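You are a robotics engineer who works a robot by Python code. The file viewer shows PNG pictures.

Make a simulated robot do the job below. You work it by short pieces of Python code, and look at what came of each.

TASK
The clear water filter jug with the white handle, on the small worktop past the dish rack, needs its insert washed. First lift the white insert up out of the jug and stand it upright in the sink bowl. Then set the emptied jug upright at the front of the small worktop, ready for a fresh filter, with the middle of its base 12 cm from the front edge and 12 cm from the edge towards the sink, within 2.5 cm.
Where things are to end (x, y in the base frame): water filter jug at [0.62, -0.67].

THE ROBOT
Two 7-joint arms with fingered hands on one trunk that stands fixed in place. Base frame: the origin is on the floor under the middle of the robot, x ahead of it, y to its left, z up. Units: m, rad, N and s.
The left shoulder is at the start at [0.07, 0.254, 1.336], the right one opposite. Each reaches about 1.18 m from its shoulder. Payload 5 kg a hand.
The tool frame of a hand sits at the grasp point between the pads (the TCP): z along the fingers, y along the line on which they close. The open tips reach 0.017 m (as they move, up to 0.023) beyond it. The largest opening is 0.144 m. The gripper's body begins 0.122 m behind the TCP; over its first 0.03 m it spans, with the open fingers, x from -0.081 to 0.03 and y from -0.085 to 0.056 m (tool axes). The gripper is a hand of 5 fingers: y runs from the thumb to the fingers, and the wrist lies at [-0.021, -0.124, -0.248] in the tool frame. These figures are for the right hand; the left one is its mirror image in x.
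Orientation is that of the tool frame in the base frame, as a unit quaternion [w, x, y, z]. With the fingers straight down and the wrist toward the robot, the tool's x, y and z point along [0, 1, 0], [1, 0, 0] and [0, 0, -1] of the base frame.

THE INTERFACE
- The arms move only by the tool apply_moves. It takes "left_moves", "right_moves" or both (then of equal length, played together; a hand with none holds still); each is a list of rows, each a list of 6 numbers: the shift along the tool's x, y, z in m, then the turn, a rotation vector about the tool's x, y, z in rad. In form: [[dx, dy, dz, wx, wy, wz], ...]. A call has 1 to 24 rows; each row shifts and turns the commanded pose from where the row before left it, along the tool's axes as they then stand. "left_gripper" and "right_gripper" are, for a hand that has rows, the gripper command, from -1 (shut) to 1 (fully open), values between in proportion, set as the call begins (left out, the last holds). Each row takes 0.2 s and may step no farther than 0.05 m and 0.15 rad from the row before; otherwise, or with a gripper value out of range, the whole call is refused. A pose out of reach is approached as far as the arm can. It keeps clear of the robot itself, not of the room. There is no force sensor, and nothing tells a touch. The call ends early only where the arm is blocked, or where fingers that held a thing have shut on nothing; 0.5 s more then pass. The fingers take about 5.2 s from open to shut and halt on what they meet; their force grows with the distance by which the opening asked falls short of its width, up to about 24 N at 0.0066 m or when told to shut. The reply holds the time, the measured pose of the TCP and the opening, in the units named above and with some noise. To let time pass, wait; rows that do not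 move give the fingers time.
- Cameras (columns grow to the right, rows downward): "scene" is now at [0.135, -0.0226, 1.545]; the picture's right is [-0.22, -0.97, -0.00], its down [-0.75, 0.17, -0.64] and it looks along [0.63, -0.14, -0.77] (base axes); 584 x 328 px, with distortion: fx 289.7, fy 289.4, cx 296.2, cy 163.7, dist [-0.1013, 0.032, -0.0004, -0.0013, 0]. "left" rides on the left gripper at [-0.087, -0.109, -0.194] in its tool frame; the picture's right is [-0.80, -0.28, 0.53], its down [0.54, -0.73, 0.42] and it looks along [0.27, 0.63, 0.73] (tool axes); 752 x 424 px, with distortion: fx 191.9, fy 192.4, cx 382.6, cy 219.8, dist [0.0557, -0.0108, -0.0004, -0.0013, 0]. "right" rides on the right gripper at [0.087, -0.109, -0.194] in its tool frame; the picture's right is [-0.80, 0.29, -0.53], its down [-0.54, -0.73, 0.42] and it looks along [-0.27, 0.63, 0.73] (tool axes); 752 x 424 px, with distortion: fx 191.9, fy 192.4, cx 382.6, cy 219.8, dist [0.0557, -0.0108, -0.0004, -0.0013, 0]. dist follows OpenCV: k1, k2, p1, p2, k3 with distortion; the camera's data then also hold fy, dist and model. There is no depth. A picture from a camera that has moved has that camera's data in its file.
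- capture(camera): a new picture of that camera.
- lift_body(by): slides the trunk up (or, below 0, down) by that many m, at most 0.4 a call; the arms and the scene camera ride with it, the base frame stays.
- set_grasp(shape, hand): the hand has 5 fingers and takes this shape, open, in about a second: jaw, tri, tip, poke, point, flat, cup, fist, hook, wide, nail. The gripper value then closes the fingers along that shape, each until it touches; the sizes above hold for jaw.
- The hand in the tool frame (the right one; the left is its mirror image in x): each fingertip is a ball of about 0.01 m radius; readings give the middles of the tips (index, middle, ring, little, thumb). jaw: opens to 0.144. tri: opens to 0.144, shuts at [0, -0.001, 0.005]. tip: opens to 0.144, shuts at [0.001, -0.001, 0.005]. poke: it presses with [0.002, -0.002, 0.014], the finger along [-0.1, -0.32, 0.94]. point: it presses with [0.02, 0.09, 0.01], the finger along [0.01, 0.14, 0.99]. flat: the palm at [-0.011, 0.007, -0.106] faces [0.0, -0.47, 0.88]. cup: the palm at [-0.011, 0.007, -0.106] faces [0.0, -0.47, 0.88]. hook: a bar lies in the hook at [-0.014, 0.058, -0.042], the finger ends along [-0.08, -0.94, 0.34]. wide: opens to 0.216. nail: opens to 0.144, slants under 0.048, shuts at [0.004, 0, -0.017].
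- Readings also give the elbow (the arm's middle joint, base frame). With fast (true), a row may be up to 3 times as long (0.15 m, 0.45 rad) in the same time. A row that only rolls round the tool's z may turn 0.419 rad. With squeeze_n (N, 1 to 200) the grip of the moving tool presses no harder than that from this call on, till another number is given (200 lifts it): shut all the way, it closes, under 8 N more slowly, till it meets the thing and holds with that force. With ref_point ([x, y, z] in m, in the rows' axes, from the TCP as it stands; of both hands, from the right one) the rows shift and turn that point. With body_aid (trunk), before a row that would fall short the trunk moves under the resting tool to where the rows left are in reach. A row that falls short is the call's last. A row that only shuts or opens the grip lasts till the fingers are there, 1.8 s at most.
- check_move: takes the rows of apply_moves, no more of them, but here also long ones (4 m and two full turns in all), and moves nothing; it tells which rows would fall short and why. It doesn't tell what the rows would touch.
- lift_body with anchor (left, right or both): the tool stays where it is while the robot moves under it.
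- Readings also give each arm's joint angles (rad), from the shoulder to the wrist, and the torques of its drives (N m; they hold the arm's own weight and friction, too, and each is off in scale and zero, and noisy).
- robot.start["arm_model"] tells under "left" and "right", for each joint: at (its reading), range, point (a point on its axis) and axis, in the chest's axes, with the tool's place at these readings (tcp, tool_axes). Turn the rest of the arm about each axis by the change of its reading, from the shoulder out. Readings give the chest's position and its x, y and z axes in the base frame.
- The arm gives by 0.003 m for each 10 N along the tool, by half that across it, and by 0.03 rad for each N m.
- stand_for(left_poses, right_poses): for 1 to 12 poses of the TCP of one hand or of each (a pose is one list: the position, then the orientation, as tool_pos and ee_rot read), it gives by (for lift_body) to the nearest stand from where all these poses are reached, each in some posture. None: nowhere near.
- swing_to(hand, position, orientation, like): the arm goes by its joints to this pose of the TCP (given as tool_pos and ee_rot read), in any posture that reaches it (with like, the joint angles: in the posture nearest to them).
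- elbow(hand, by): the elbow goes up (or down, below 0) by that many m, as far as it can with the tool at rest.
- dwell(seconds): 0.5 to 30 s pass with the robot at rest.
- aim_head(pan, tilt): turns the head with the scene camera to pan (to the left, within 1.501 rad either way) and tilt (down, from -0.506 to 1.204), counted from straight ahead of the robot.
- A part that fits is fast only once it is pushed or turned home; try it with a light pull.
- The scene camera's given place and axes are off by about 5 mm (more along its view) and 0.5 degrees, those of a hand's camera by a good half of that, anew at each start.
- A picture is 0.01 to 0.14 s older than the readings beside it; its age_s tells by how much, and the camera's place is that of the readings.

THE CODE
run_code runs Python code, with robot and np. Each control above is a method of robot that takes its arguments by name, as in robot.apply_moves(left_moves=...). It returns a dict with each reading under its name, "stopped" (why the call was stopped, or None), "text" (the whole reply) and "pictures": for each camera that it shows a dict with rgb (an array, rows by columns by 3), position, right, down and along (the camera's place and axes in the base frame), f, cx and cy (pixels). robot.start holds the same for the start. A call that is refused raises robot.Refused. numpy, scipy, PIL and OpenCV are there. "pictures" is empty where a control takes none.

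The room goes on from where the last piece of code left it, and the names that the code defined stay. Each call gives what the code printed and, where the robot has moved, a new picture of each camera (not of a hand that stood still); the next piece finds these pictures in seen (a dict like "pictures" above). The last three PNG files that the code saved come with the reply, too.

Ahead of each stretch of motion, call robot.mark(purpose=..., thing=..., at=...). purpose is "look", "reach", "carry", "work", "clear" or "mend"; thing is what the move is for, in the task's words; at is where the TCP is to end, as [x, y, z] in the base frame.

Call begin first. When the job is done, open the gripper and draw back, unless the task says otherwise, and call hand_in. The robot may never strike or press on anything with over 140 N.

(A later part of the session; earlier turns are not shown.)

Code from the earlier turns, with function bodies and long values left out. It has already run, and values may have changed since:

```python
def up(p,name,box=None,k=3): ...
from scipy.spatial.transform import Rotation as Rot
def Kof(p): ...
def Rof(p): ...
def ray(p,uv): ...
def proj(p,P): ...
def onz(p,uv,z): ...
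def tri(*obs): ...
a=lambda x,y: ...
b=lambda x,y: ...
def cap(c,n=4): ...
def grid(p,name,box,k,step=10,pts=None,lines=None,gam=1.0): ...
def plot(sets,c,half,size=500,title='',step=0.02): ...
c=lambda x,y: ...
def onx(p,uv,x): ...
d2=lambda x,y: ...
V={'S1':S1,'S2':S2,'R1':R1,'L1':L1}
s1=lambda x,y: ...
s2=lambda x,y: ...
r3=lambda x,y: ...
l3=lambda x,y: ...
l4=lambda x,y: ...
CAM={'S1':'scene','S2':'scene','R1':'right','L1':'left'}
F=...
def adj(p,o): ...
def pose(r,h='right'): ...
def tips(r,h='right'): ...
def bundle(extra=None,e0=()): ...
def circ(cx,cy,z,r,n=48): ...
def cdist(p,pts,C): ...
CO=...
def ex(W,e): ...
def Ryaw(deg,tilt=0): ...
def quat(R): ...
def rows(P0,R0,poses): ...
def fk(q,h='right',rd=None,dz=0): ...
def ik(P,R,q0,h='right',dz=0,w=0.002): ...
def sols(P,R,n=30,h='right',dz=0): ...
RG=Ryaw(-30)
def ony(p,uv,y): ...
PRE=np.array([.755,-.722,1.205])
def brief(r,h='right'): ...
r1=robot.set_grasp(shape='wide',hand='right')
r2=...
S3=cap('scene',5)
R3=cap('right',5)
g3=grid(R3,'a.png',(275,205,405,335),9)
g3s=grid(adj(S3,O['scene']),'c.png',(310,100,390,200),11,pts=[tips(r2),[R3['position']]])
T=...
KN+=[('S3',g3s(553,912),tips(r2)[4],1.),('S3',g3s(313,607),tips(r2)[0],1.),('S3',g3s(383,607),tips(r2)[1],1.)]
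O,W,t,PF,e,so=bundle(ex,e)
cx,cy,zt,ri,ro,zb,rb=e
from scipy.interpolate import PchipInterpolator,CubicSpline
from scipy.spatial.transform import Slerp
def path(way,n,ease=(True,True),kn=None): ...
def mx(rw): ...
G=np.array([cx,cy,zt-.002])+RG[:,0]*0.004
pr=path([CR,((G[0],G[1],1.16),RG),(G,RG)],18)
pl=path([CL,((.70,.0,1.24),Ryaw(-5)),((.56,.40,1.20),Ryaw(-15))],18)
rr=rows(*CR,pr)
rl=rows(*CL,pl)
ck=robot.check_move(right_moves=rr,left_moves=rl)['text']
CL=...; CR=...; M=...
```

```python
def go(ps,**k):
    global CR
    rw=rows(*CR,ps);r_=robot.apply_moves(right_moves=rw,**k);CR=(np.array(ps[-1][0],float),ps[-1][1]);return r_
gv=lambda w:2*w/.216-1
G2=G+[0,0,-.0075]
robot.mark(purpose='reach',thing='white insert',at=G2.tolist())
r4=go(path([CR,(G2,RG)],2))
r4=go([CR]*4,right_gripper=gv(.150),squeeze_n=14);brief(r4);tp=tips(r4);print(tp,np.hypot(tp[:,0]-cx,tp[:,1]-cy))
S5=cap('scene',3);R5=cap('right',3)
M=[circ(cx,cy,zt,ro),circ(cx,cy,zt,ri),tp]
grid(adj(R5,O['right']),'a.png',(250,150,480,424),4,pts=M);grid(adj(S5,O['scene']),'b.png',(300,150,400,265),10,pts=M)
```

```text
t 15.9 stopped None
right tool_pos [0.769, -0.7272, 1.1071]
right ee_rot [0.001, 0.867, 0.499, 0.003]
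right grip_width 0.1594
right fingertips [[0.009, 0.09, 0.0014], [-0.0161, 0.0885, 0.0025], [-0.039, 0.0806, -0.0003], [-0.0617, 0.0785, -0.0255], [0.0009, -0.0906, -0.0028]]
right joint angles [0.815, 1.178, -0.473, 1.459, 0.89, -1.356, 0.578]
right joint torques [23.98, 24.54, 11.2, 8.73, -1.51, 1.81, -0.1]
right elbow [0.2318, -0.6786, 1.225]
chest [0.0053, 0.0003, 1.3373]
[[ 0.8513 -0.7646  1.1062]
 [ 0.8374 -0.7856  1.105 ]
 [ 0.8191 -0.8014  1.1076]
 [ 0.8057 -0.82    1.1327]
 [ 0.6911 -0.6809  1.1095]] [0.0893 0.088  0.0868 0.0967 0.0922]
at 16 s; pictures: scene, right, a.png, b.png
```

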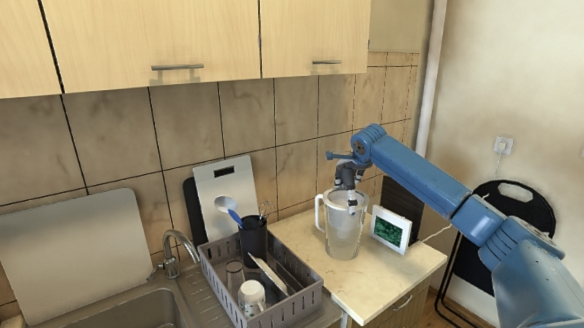

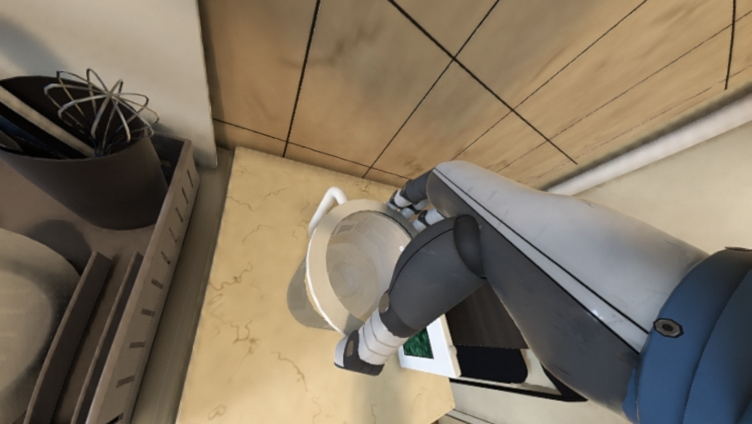

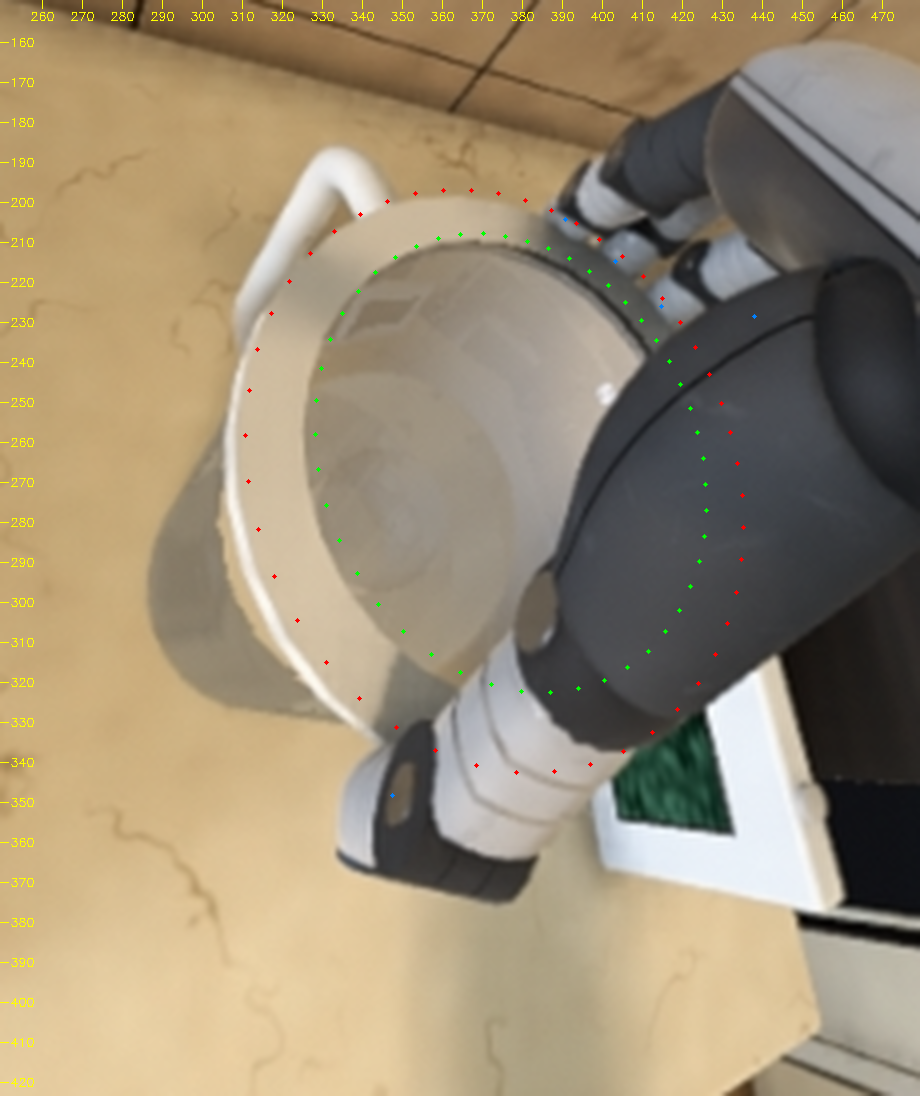

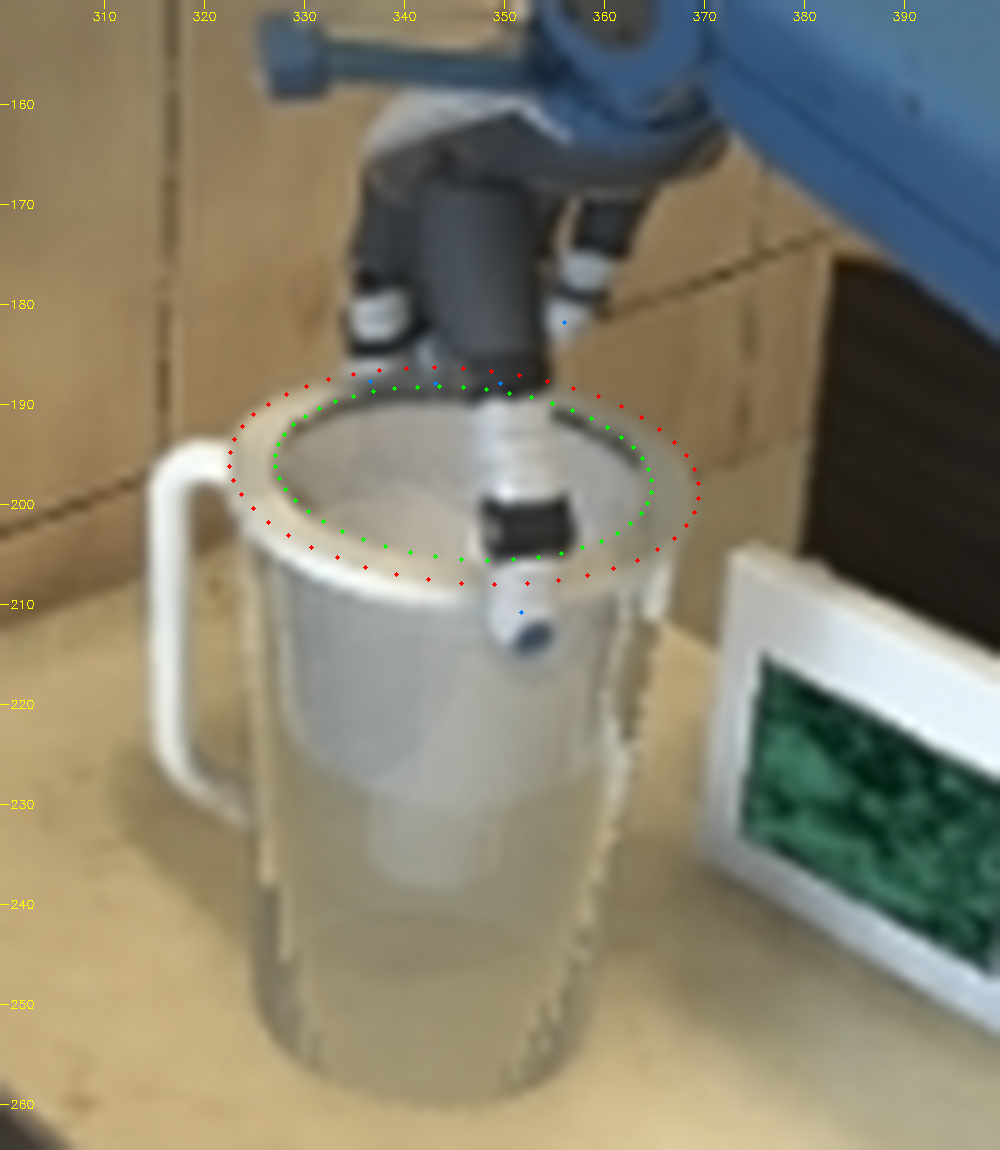

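```python
U1=G2+[0,0,.045]
robot.mark(purpose='carry',thing='white insert',at=(G2+[0,0,.18]).tolist())
r5=go(path([CR,(U1,RG)],6,kn=3));brief(r5);tp=tips(r5)
S6=cap('scene',3);R6=cap('right',3)
dz=r5['right_tool_pos'][2]-r4['right_tool_pos'][2]
M=[circ(cx,cy,zt+dz,ro),circ(cx,cy,zt-.008,.078),circ(cx,cy,zb,rb),tp]
grid(adj(R6,O['right']),'a.png',(250,150,480,424),4,pts=M);grid(adj(S6,O['scene']),'b.png',(290,110,410,265),7,pts=M)
```

```text
t 17.6 stopped None
right tool_pos [0.771, -0.7286, 1.1494]
right ee_rot [0.0, 0.866, 0.5, 0.0]
right grip_width 0.1593
right fingertips [[0.009, 0.09, 0.0014], [-0.0161, 0.0885, 0.0025], [-0.039, 0.0806, -0.0003], [-0.0617, 0.0785, -0.0255], [-0.0004, -0.091, -0.0019]]
right joint angles [0.901, 1.162, -0.466, 1.443, 0.89, -1.436, 0.541]
right joint torques [26.58, 23.36, 12.1, 9.64, -1.69, 2.38, -0.1]
right elbow [0.2457, -0.678, 1.2386]
chest [0.0059, -0.0001, 1.3373]
at 18 s; pictures: scene, right, a.png, b.png
```

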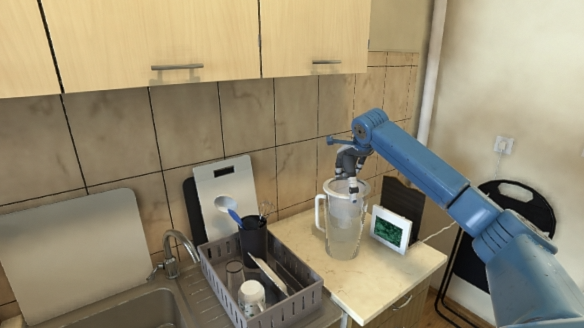

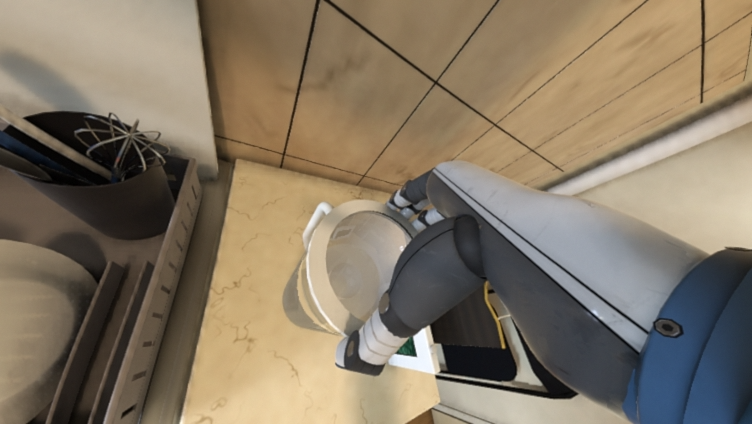

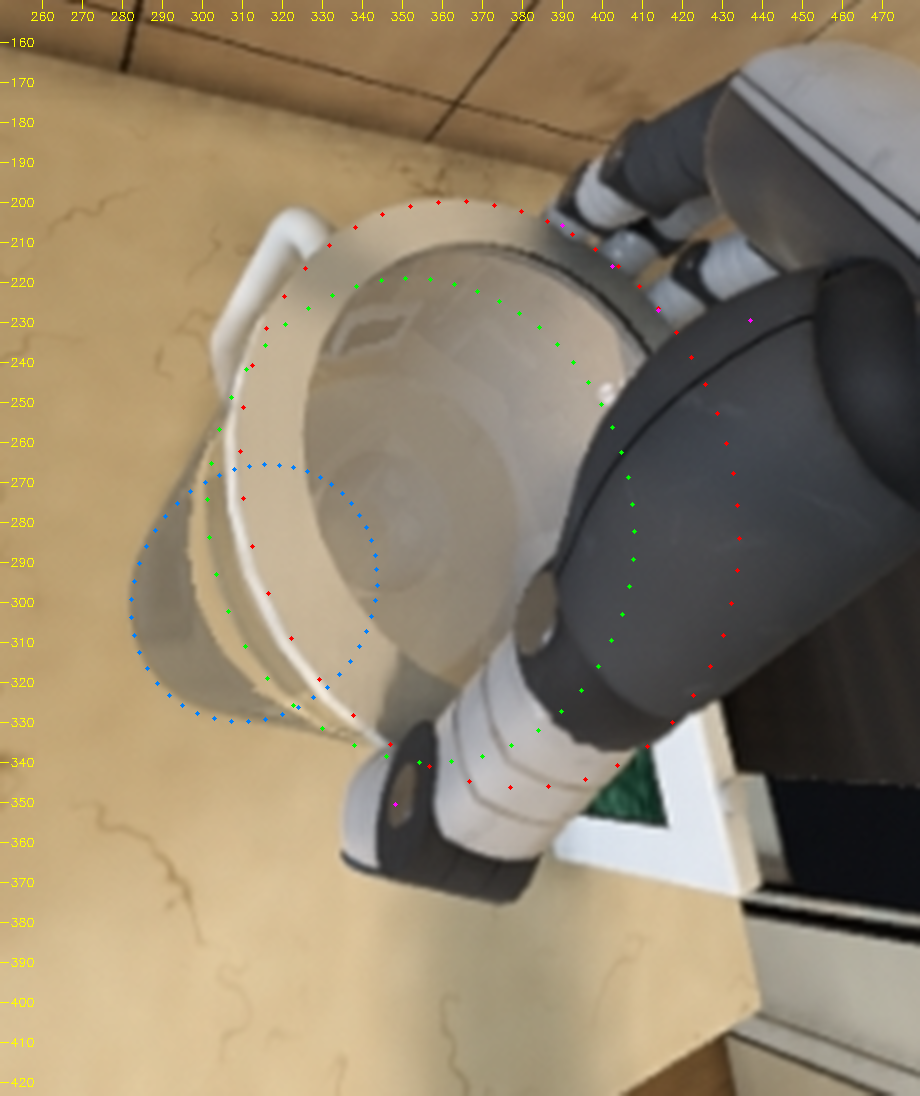

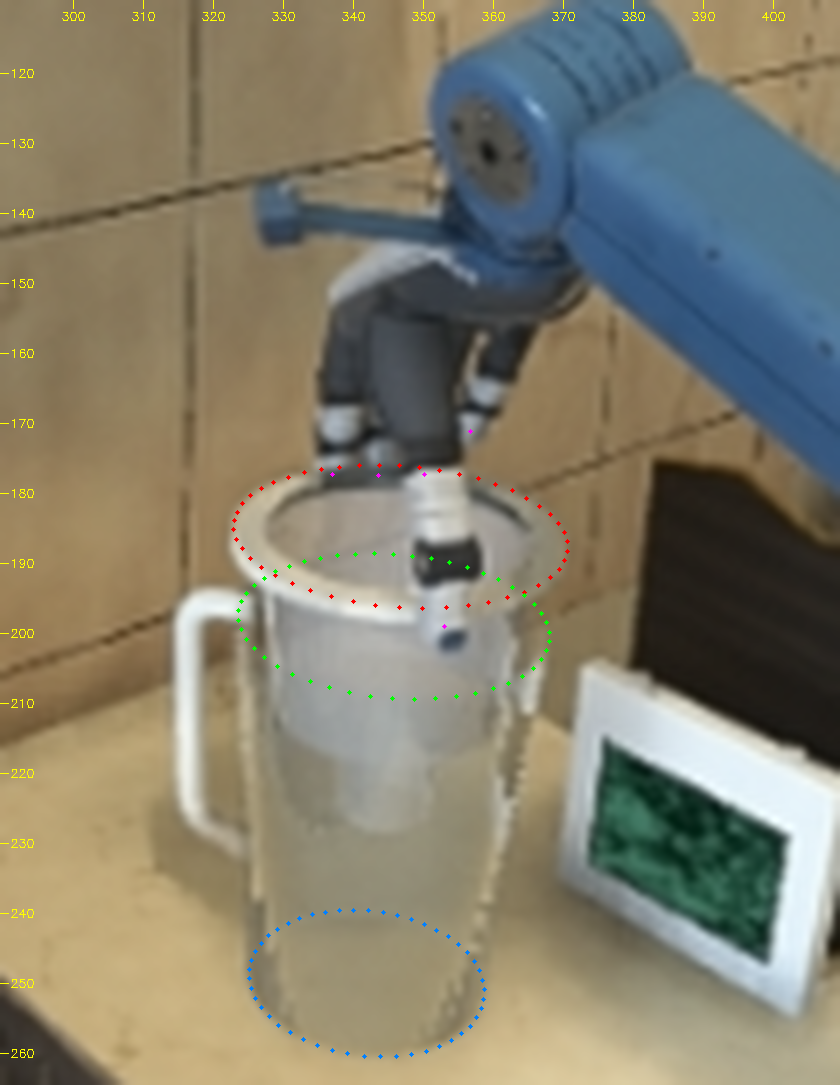

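```python
U2=np.array([G2[0]-.018,G2[1]+.006,1.288])
ps=path([CR,((G2[0],G2[1],1.215),RG),(U2,RG)],10,kn=3)
print(robot.check_move(right_moves=rows(*CR,ps))['text'])
r6=go(ps);brief(r6);tp=tips(r6)
S7=cap('scene',5);R7=cap('right',3)
P_,Q_=pose(r6);ic=P_+Q_@[-.003,-.001,-.007]
M=[circ(*ic,ro),circ(ic[0],ic[1],ic[2]-.16,.025,16),circ(cx,cy,zt-.008,.078),circ(cx,cy,zb,rb)]
grid(adj(S7,O['scene']),'a.png',(280,40,440,265),5,pts=M);g7=grid(S7,'b.png',(305,130,395,220),12)
```

```text
every row is in reach
right fingertips at the last pose, as now bent (base frame): [[0.835, -0.758, 1.287], [0.821, -0.779, 1.285], [0.803, -0.796, 1.288], [0.79, -0.813, 1.314], [0.674, -0.676, 1.291]]
t 20.2 stopped None
right tool_pos [0.7527, -0.7221, 1.2901]
right ee_rot [0.0, 0.866, 0.5, 0.0]
right grip_width 0.1563
right fingertips [[0.0099, 0.0913, 0.0013], [-0.0161, 0.0885, 0.0025], [-0.0395, 0.0829, 0.001], [-0.0617, 0.0785, -0.0255], [0.0, -0.0915, -0.0014]]
right joint angles [1.175, 1.129, -0.483, 1.417, 0.88, -1.676, 0.463]
right joint torques [27.46, 15.08, 10.56, 9.6, -1.46, 2.66, -0.09]
right elbow [0.2798, -0.6689, 1.2798]
chest [0.006, -0.0001, 1.3369]
at 20 s; pictures: scene, right, a.png, b.png
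```

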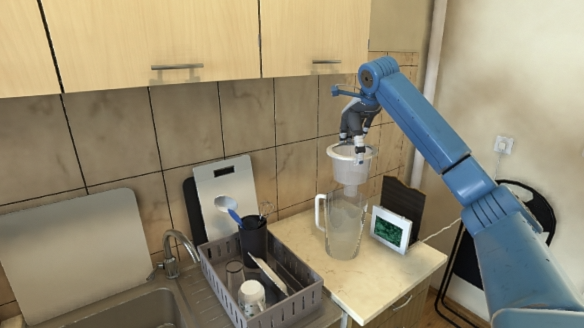

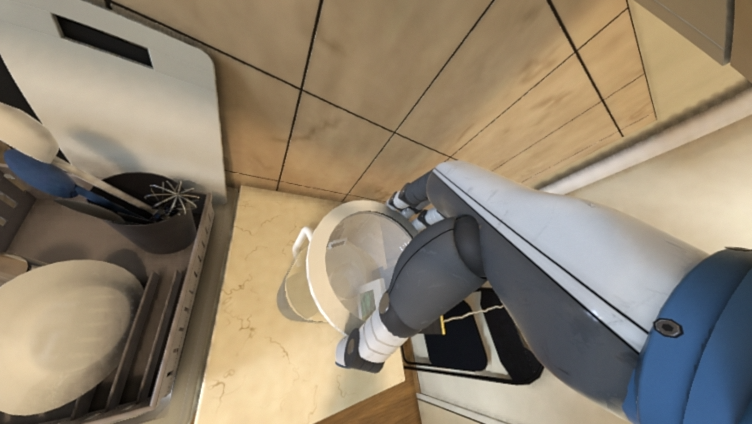

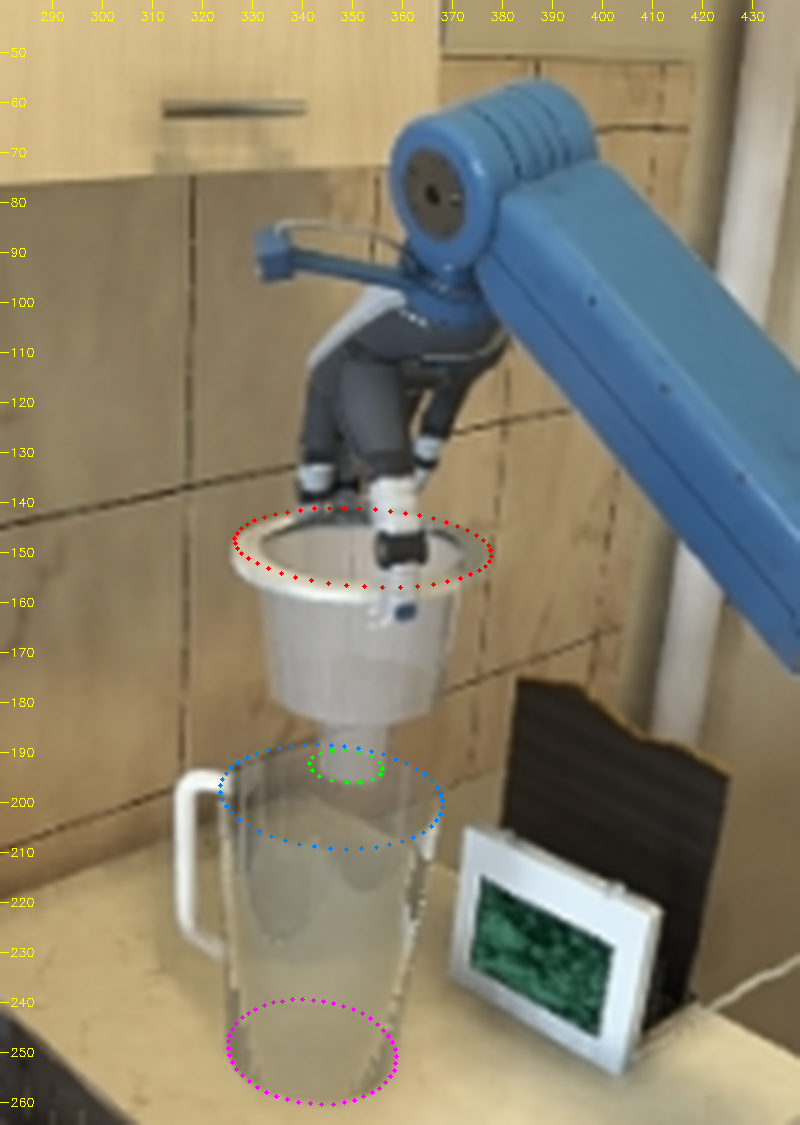

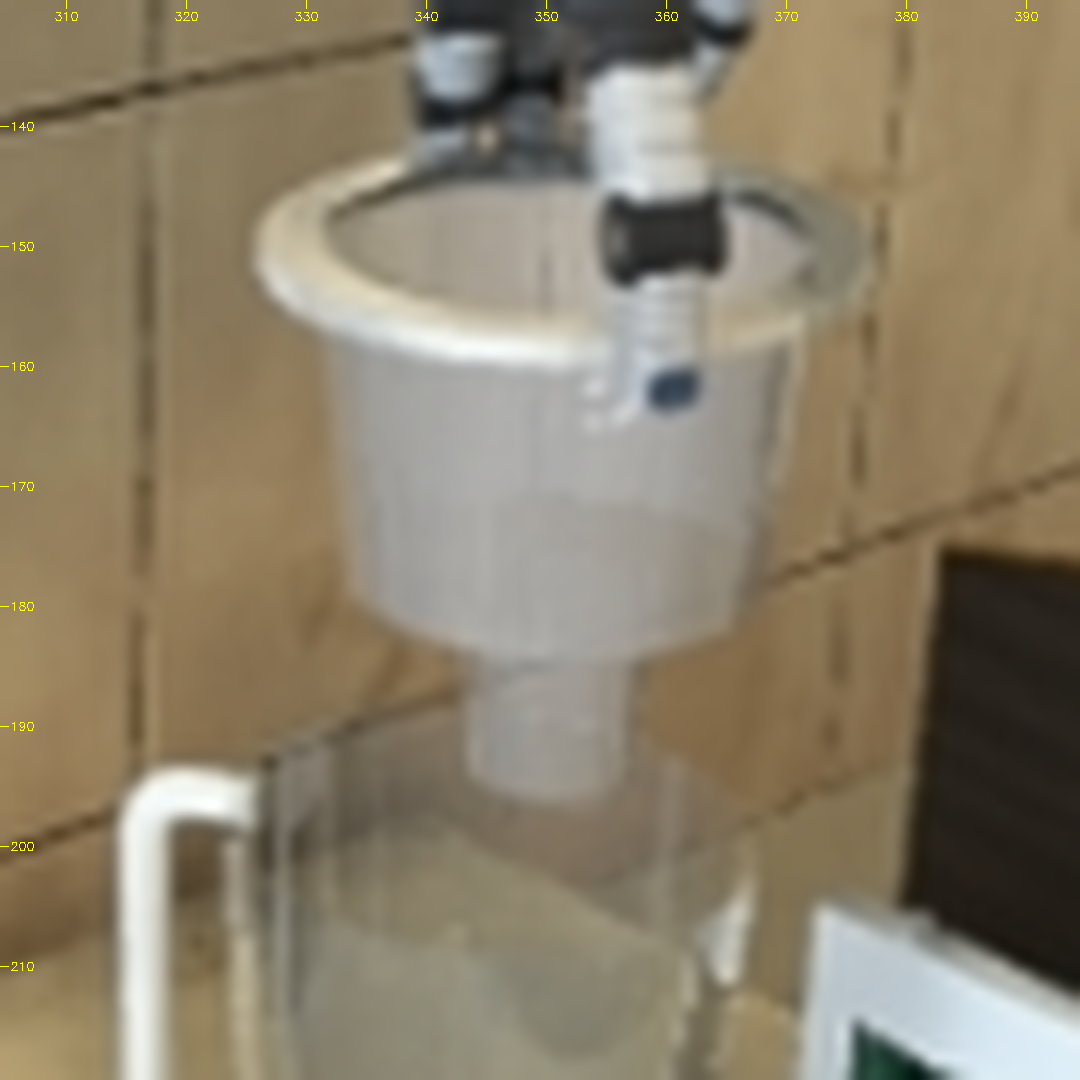

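```python
RS=Ryaw(5);A1=np.array([.735,-.012,1.09])
ps=path([CR,((.705,-.58,1.288),Ryaw(-24)),((.695,-.25,1.265),Ryaw(-8)),((.725,-.06,1.20),Ryaw(2)),(A1,RS)],24,kn=5)
rw=rows(*CR,ps);print(mx(rw));ck=robot.check_move(right_moves=rw)['text'];print(ck)
if 'short' not in ck:
    robot.mark(purpose='carry',thing='white insert',at=[.735,-.012,.868])
    r7=go(ps);brief(r7)
    rh=robot.aim_head(pan=-0.3,tilt=0.72)
    S8=cap('scene',5);R8=cap('right',4);L8=cap('left',5)
    up(S8,'a.png',None,2.5);g8l=grid(L8,'b.png',(400,0,700,250),4.5);g8r=grid(R8,'c.png',(100,100,500,424),3.5)
```

```text
(np.float64(0.0453), np.float64(0.0352))
every row is in reach
right fingertips at the last pose, as now bent (base frame): [[0.825, 0.005, 1.089], [0.824, -0.02, 1.087], [0.82, -0.044, 1.089], [0.818, -0.066, 1.116], [0.645, -0.02, 1.092]]
t 26.1 stopped None
right tool_pos [0.7361, -0.0106, 1.0907]
right ee_rot [0.002, 0.678, 0.735, 0.001]
right grip_width 0.1575
right fingertips [[0.0099, 0.0913, 0.0013], [-0.0149, 0.0887, 0.0022], [-0.0395, 0.0829, 0.001], [-0.0617, 0.0785, -0.0255], [-0.0001, -0.0894, -0.002]]
right joint angles [1.314, 0.497, -1.251, 1.915, 0.798, -1.604, 1.187]
right joint torques [33.13, 2.45, 14.11, 5.86, -2.79, 1.21, -0.1]
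right elbow [0.4851, -0.4475, 1.238]
chest [0.0071, 0.0027, 1.3358]
at 27 s; pictures: scene, right, a.png, b.png, c.png
```

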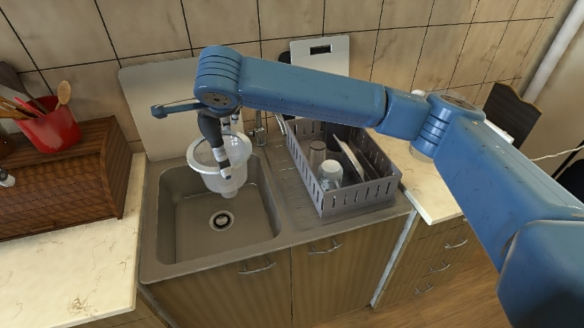

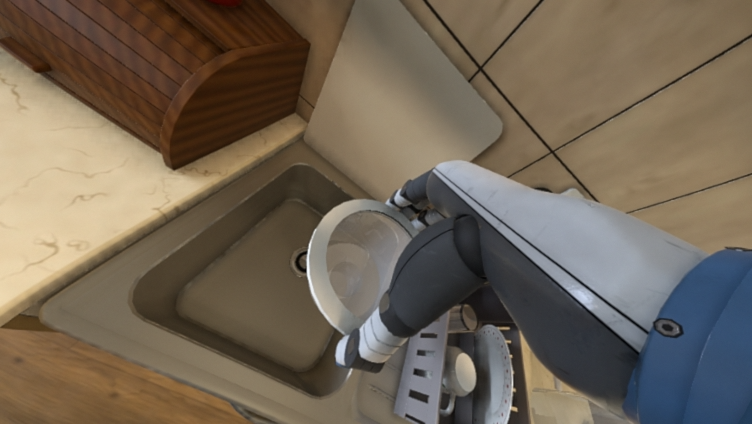

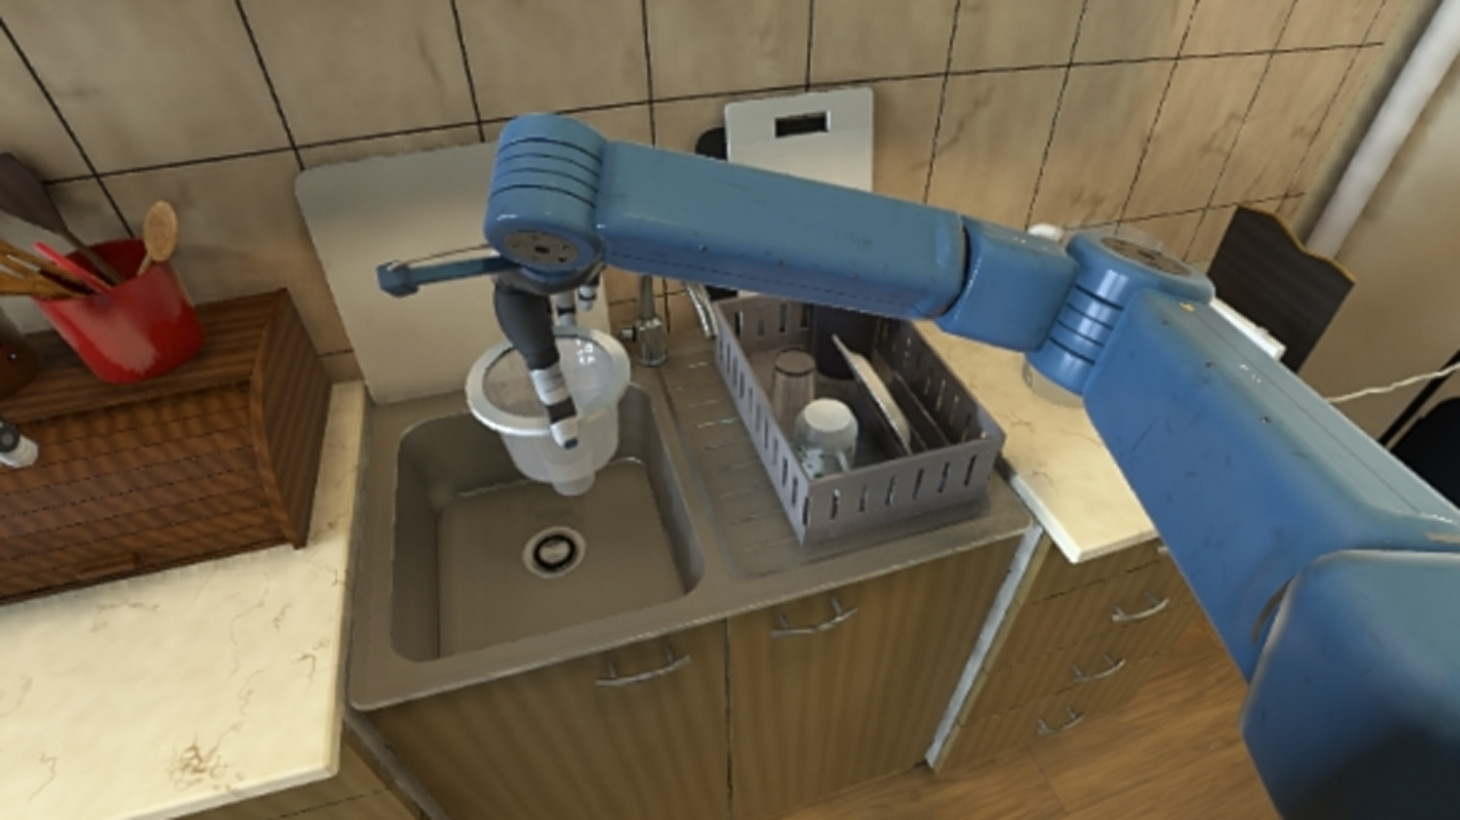

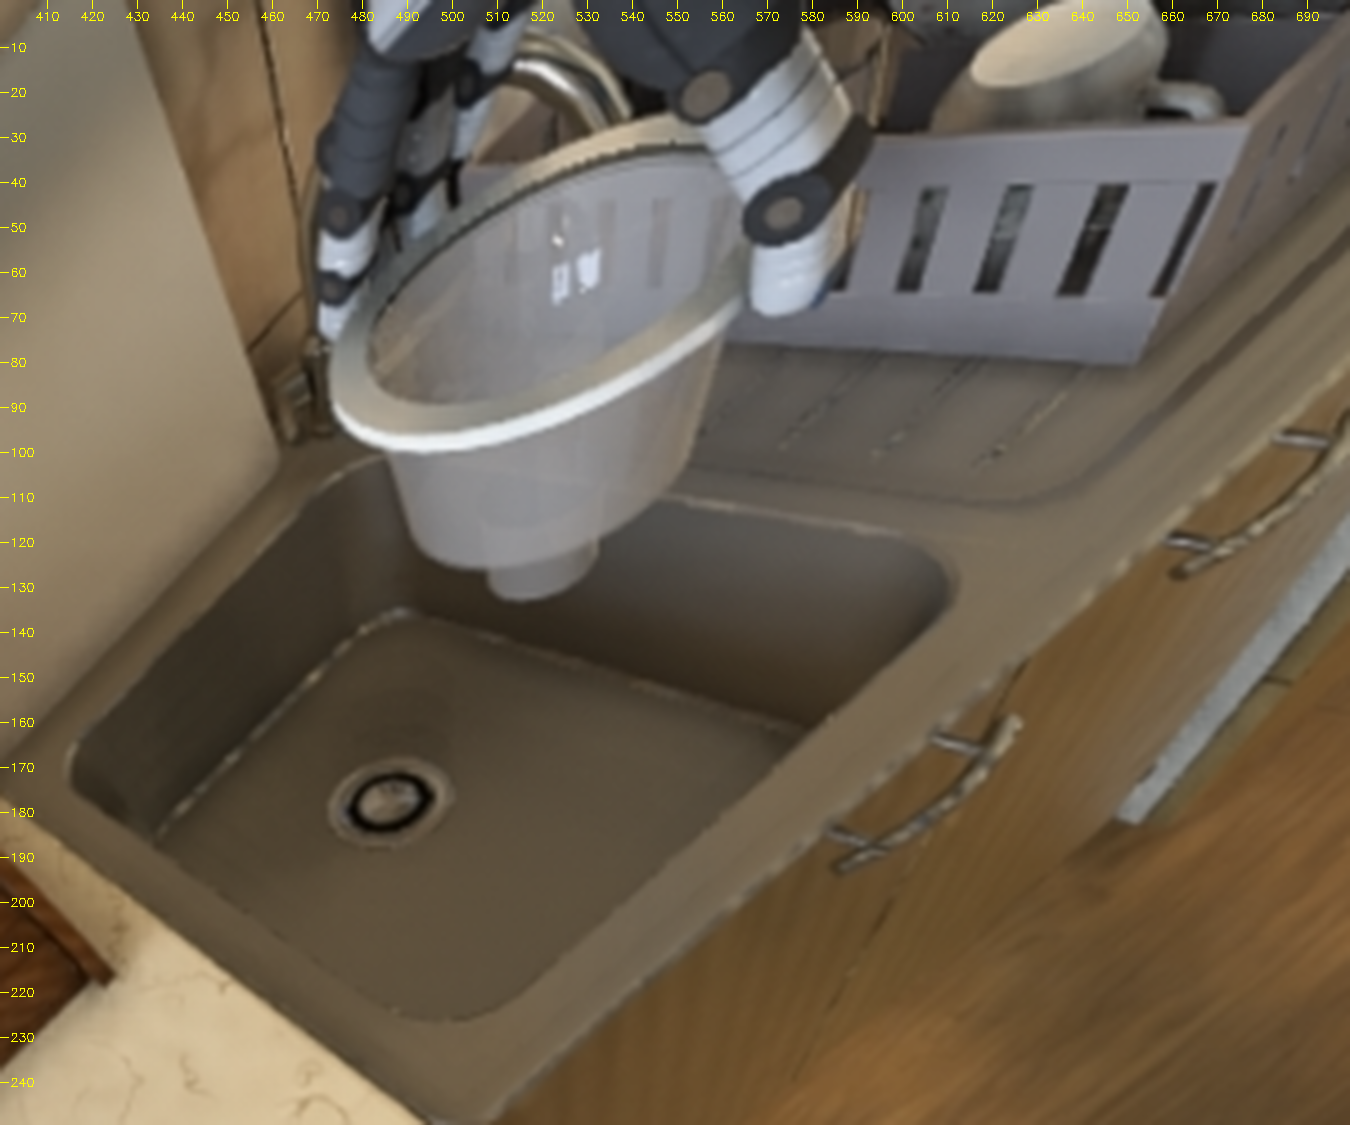

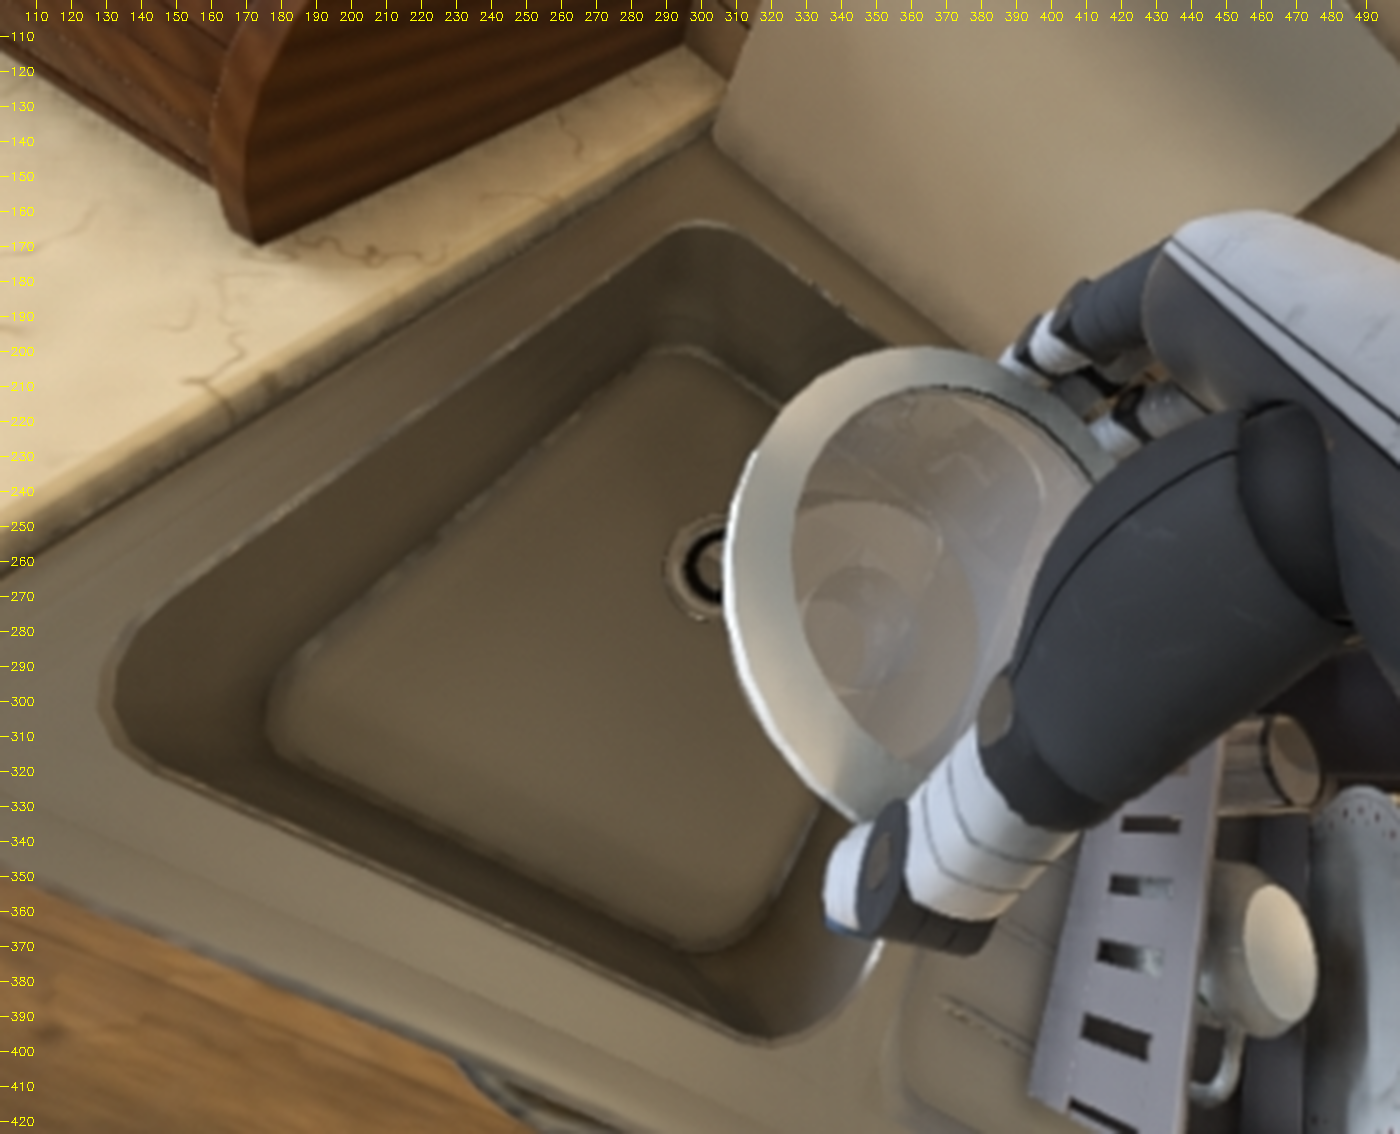

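```python
for k,p,cn in(('S8',S8,'scene'),('R8',R8,'right'),('L8',L8,'left'),('S7',S7,'scene')):V[k]=p;CAM[k]=cn
F['drain']+=[('S8',c(554,552)),('L8',g8l(390,802))]
F['rackFL']+=[('S8',c(808,482)),('L8',g8l(1249,121))]
F['rackFR']+=[('S8',c(1005,434))]
F['bread']=[('S8',c(304,547)),('L8',g8l(113,976)),('R8',g8r(262,244))]
T+=[('S8',0,1,c(651,102)),('S8',2,1,c(947,74)),('S8',3,1,c(1071,66)),('S8',4,1,c(1179,58)),('S8',-1,1,c(479,122)),('S8',-2,1,c(295,147)),('S8',-3,1,c(97,176)),('R8',0,1,(552.5,150)),('R8',-1,1,(480.5,67.5))]
O,W,t,PF,e2,so=bundle(ex,e);print(O,t,e2);[print(k,v) for k,v in PF.items()]
P_,Q_=pose(rh);ic=P_+Q_@[-.003,-.001,-.007];D=PF['drain']
M=[circ(*ic,ro),circ(ic[0],ic[1],ic[2]-.16,.022,16),circ(*D,.045,24),circ(ic[0],ic[1],D[2],.022,16)]
grid(W['S8'],'a.png',(170,120,290,260),8,pts=M);grid(W['L8'],'b.png',(460,20,600,210),6,pts=M);grid(W['R8'],'c.png',(270,190,430,350),6,pts=M)
```

```text
rms 0.6284098728913148 max 4.060402750541641
{'scene': array([ 0.0034,  0.003 ,  0.0038, -0.0053,  0.0043,  0.0063]), 'right': array([0.0018, 0.0039, 0.0043, 0.0027, 0.0034, 0.0017]), 'left': array([-0.0027,  0.0023, -0.0002, -0.0006,  0.0007, -0.0018])} [ 1.0957 -0.2078 -0.2201  0.9315  0.2998] [ 0.7686 -0.7308  1.1144  0.0657  0.0818  0.8845  0.0636]
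rackFR [ 0.6268 -0.5095  0.9678]
rackFL [ 0.6286 -0.26    0.965 ]
rackBL [ 1.0011 -0.26    0.9655]
mug [ 0.73   -0.327   0.9605]
wFL [ 0.5015 -0.5586  0.8733]
wFR [ 0.5008 -1.0242  0.881 ]
cab [ 0.7723 -0.7913  1.5332]
slot [ 1.08   -0.4164  1.1855]
drain [0.8256 0.0373 0.7085]
bread [0.7816 0.3108 0.8758]
at 27 s; pictures: a.png, b.png, c.png
```

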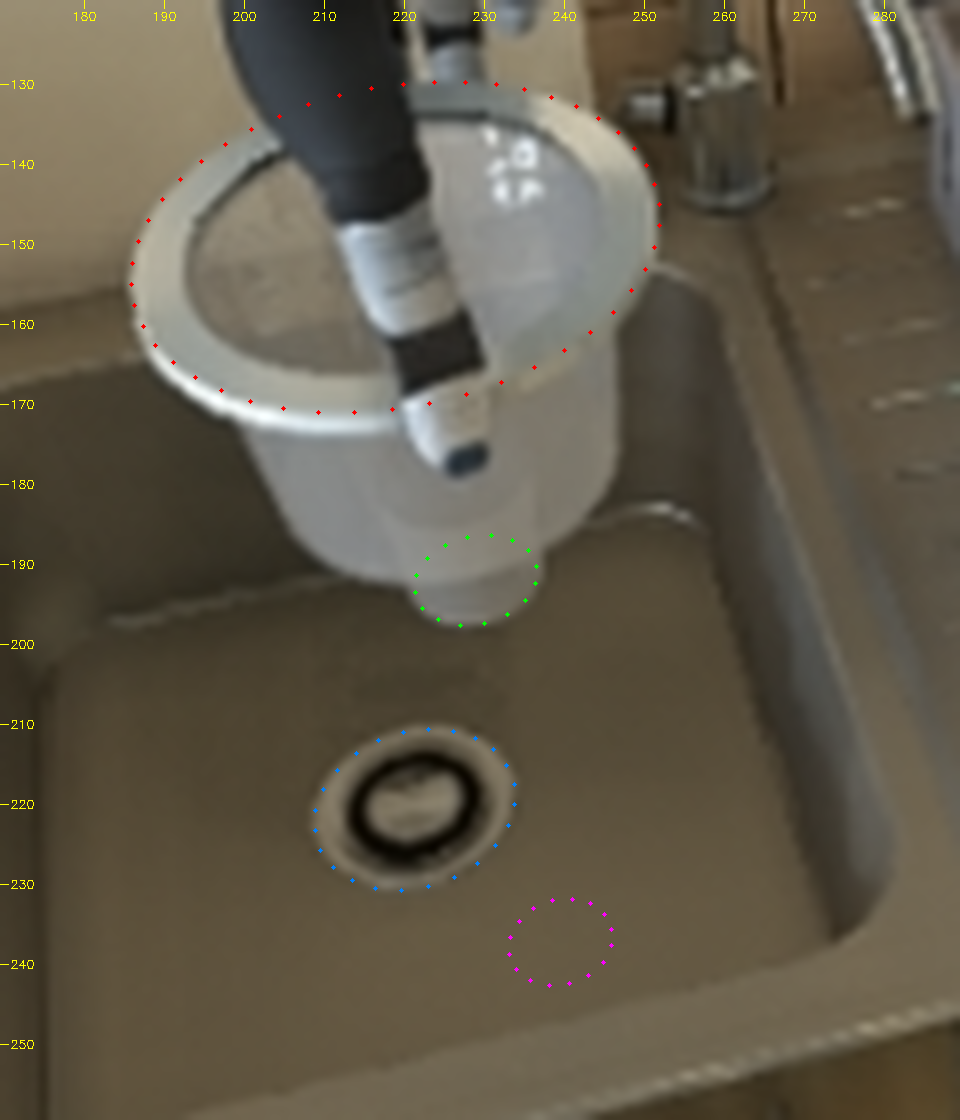

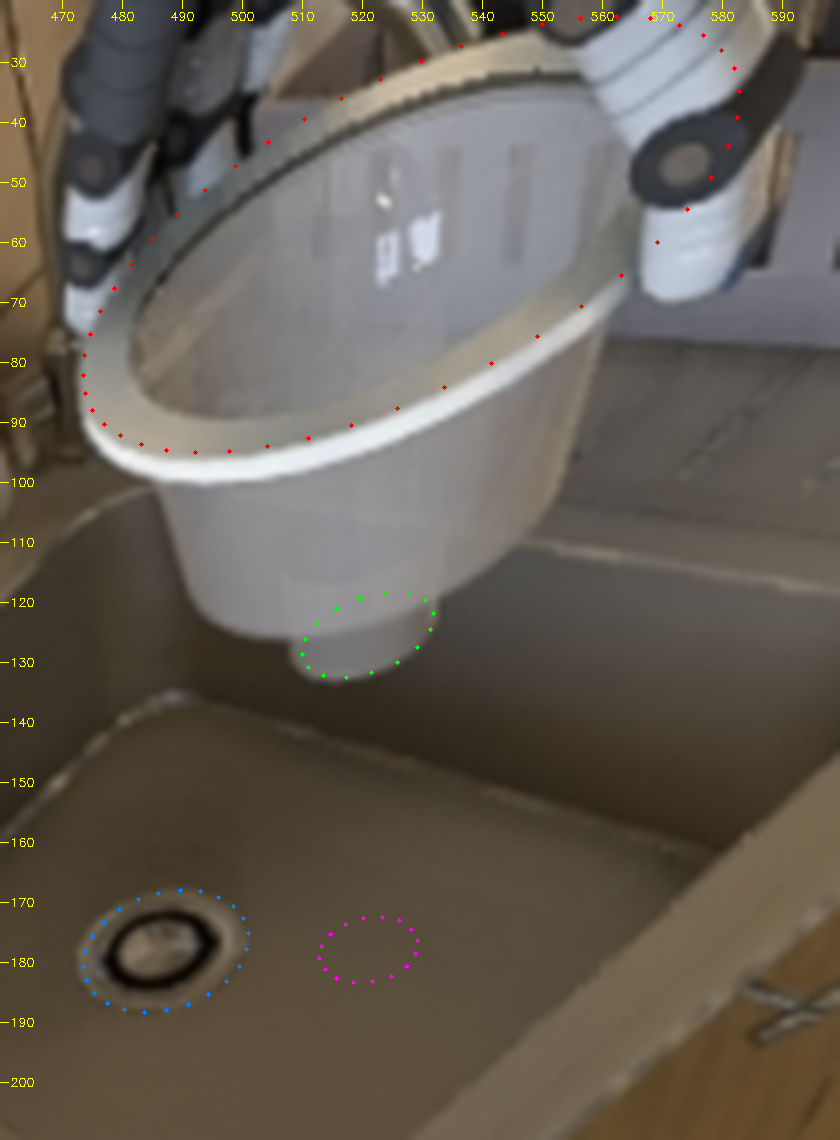

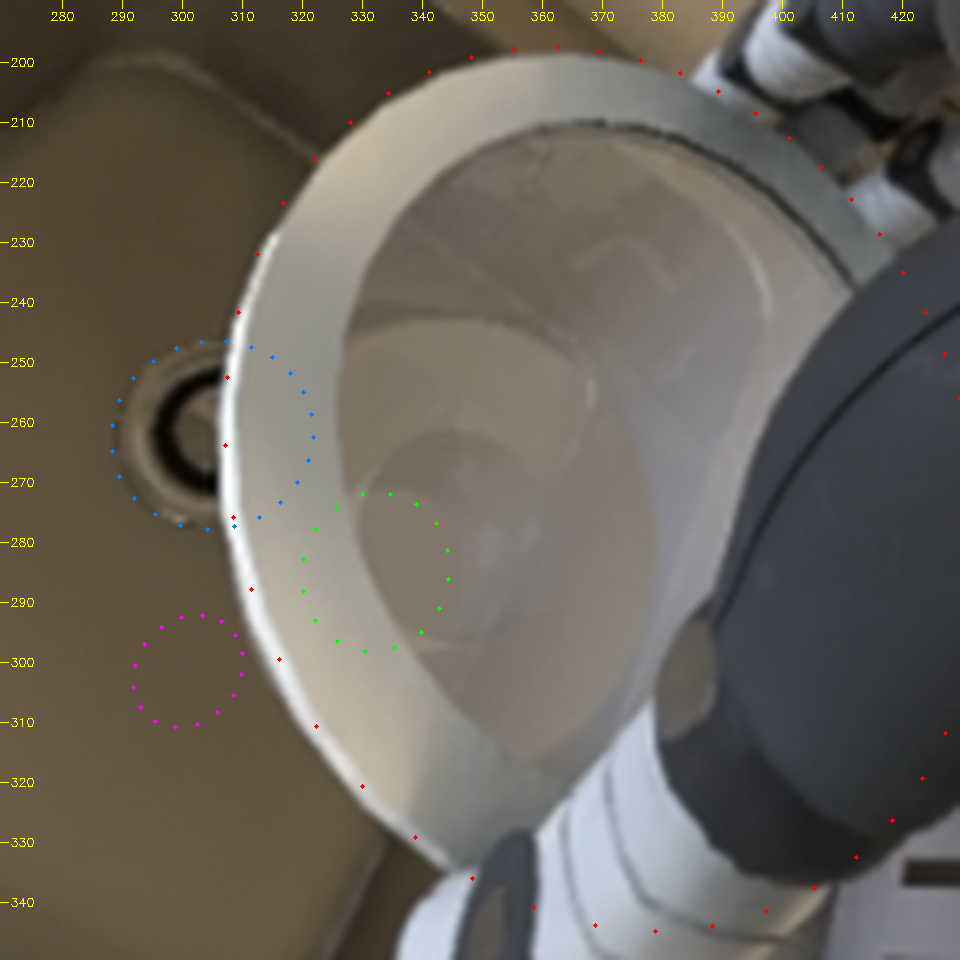

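```python
A2=np.array([.735,-.012,.867])
ps=path([CR,(A2,RS)],14,kn=6);print(mx(rows(*CR,ps)),robot.check_move(right_moves=rows(*CR,ps))['text'])
robot.mark(purpose='carry',thing='white insert',at=[.735,-.012,.860])
r8=go(ps);brief(r8)
def err(r_):
    P_,Q_=pose(r_);return (P_-CR[0]).round(4),Rot.from_matrix(CR[1].T@Q_).as_rotvec().round(4)
print(err(r8))
def showins(r_):
    global S9,L9,R9
    S9=cap('scene',4);L9=cap('left',4);R9=cap('right',3)
    P_,Q_=pose(r_);ic=P_+Q_@[-.003,-.001,-.007]
    M=[circ(*ic,ro),circ(ic[0],ic[1],ic[2]-.16,.023,12)]
    grid(adj(S9,O['scene']),'a.png',(180,150,290,260),8,pts=M,gam=.7);grid(adj(L9,O['left']),'b.png',(460,70,600,210),7,pts=M,gam=.7);grid(adj(R9,O['right']),'c.png',(270,190,430,380),6,pts=M)
showins(r8)
```

```text
(np.float64(0.0259), np.float64(0.0)) every row is in reach
right fingertips at the last pose, as now bent (base frame): [[0.825, 0.005, 0.867], [0.825, -0.019, 0.865], [0.82, -0.044, 0.866], [0.818, -0.066, 0.893], [0.646, -0.02, 0.869]]
t 30.4 stopped None
right tool_pos [0.7362, -0.0111, 0.8674]
right ee_rot [0.002, 0.678, 0.735, 0.001]
right grip_width 0.1578
right fingertips [[0.0092, 0.0904, -0.0002], [-0.0149, 0.0887, 0.0022], [-0.0395, 0.0829, 0.001], [-0.0617, 0.0785, -0.0255], [-0.0001, -0.0894, -0.002]]
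right joint angles [1.056, 0.496, -1.408, 1.794, 0.501, -1.342, 1.246]
right joint torques [31.82, 1.7, 12.97, 10.81, -2.93, 0.97, -0.06]
right elbow [0.4443, -0.4462, 1.1314]
chest [0.0069, 0.0027, 1.3361]
(array([0.0012, 0.0009, 0.0004]), array([-0.0042, -0.0016,  0.0066]))
at 30 s; pictures: scene, right, a.png, b.png, c.png
```

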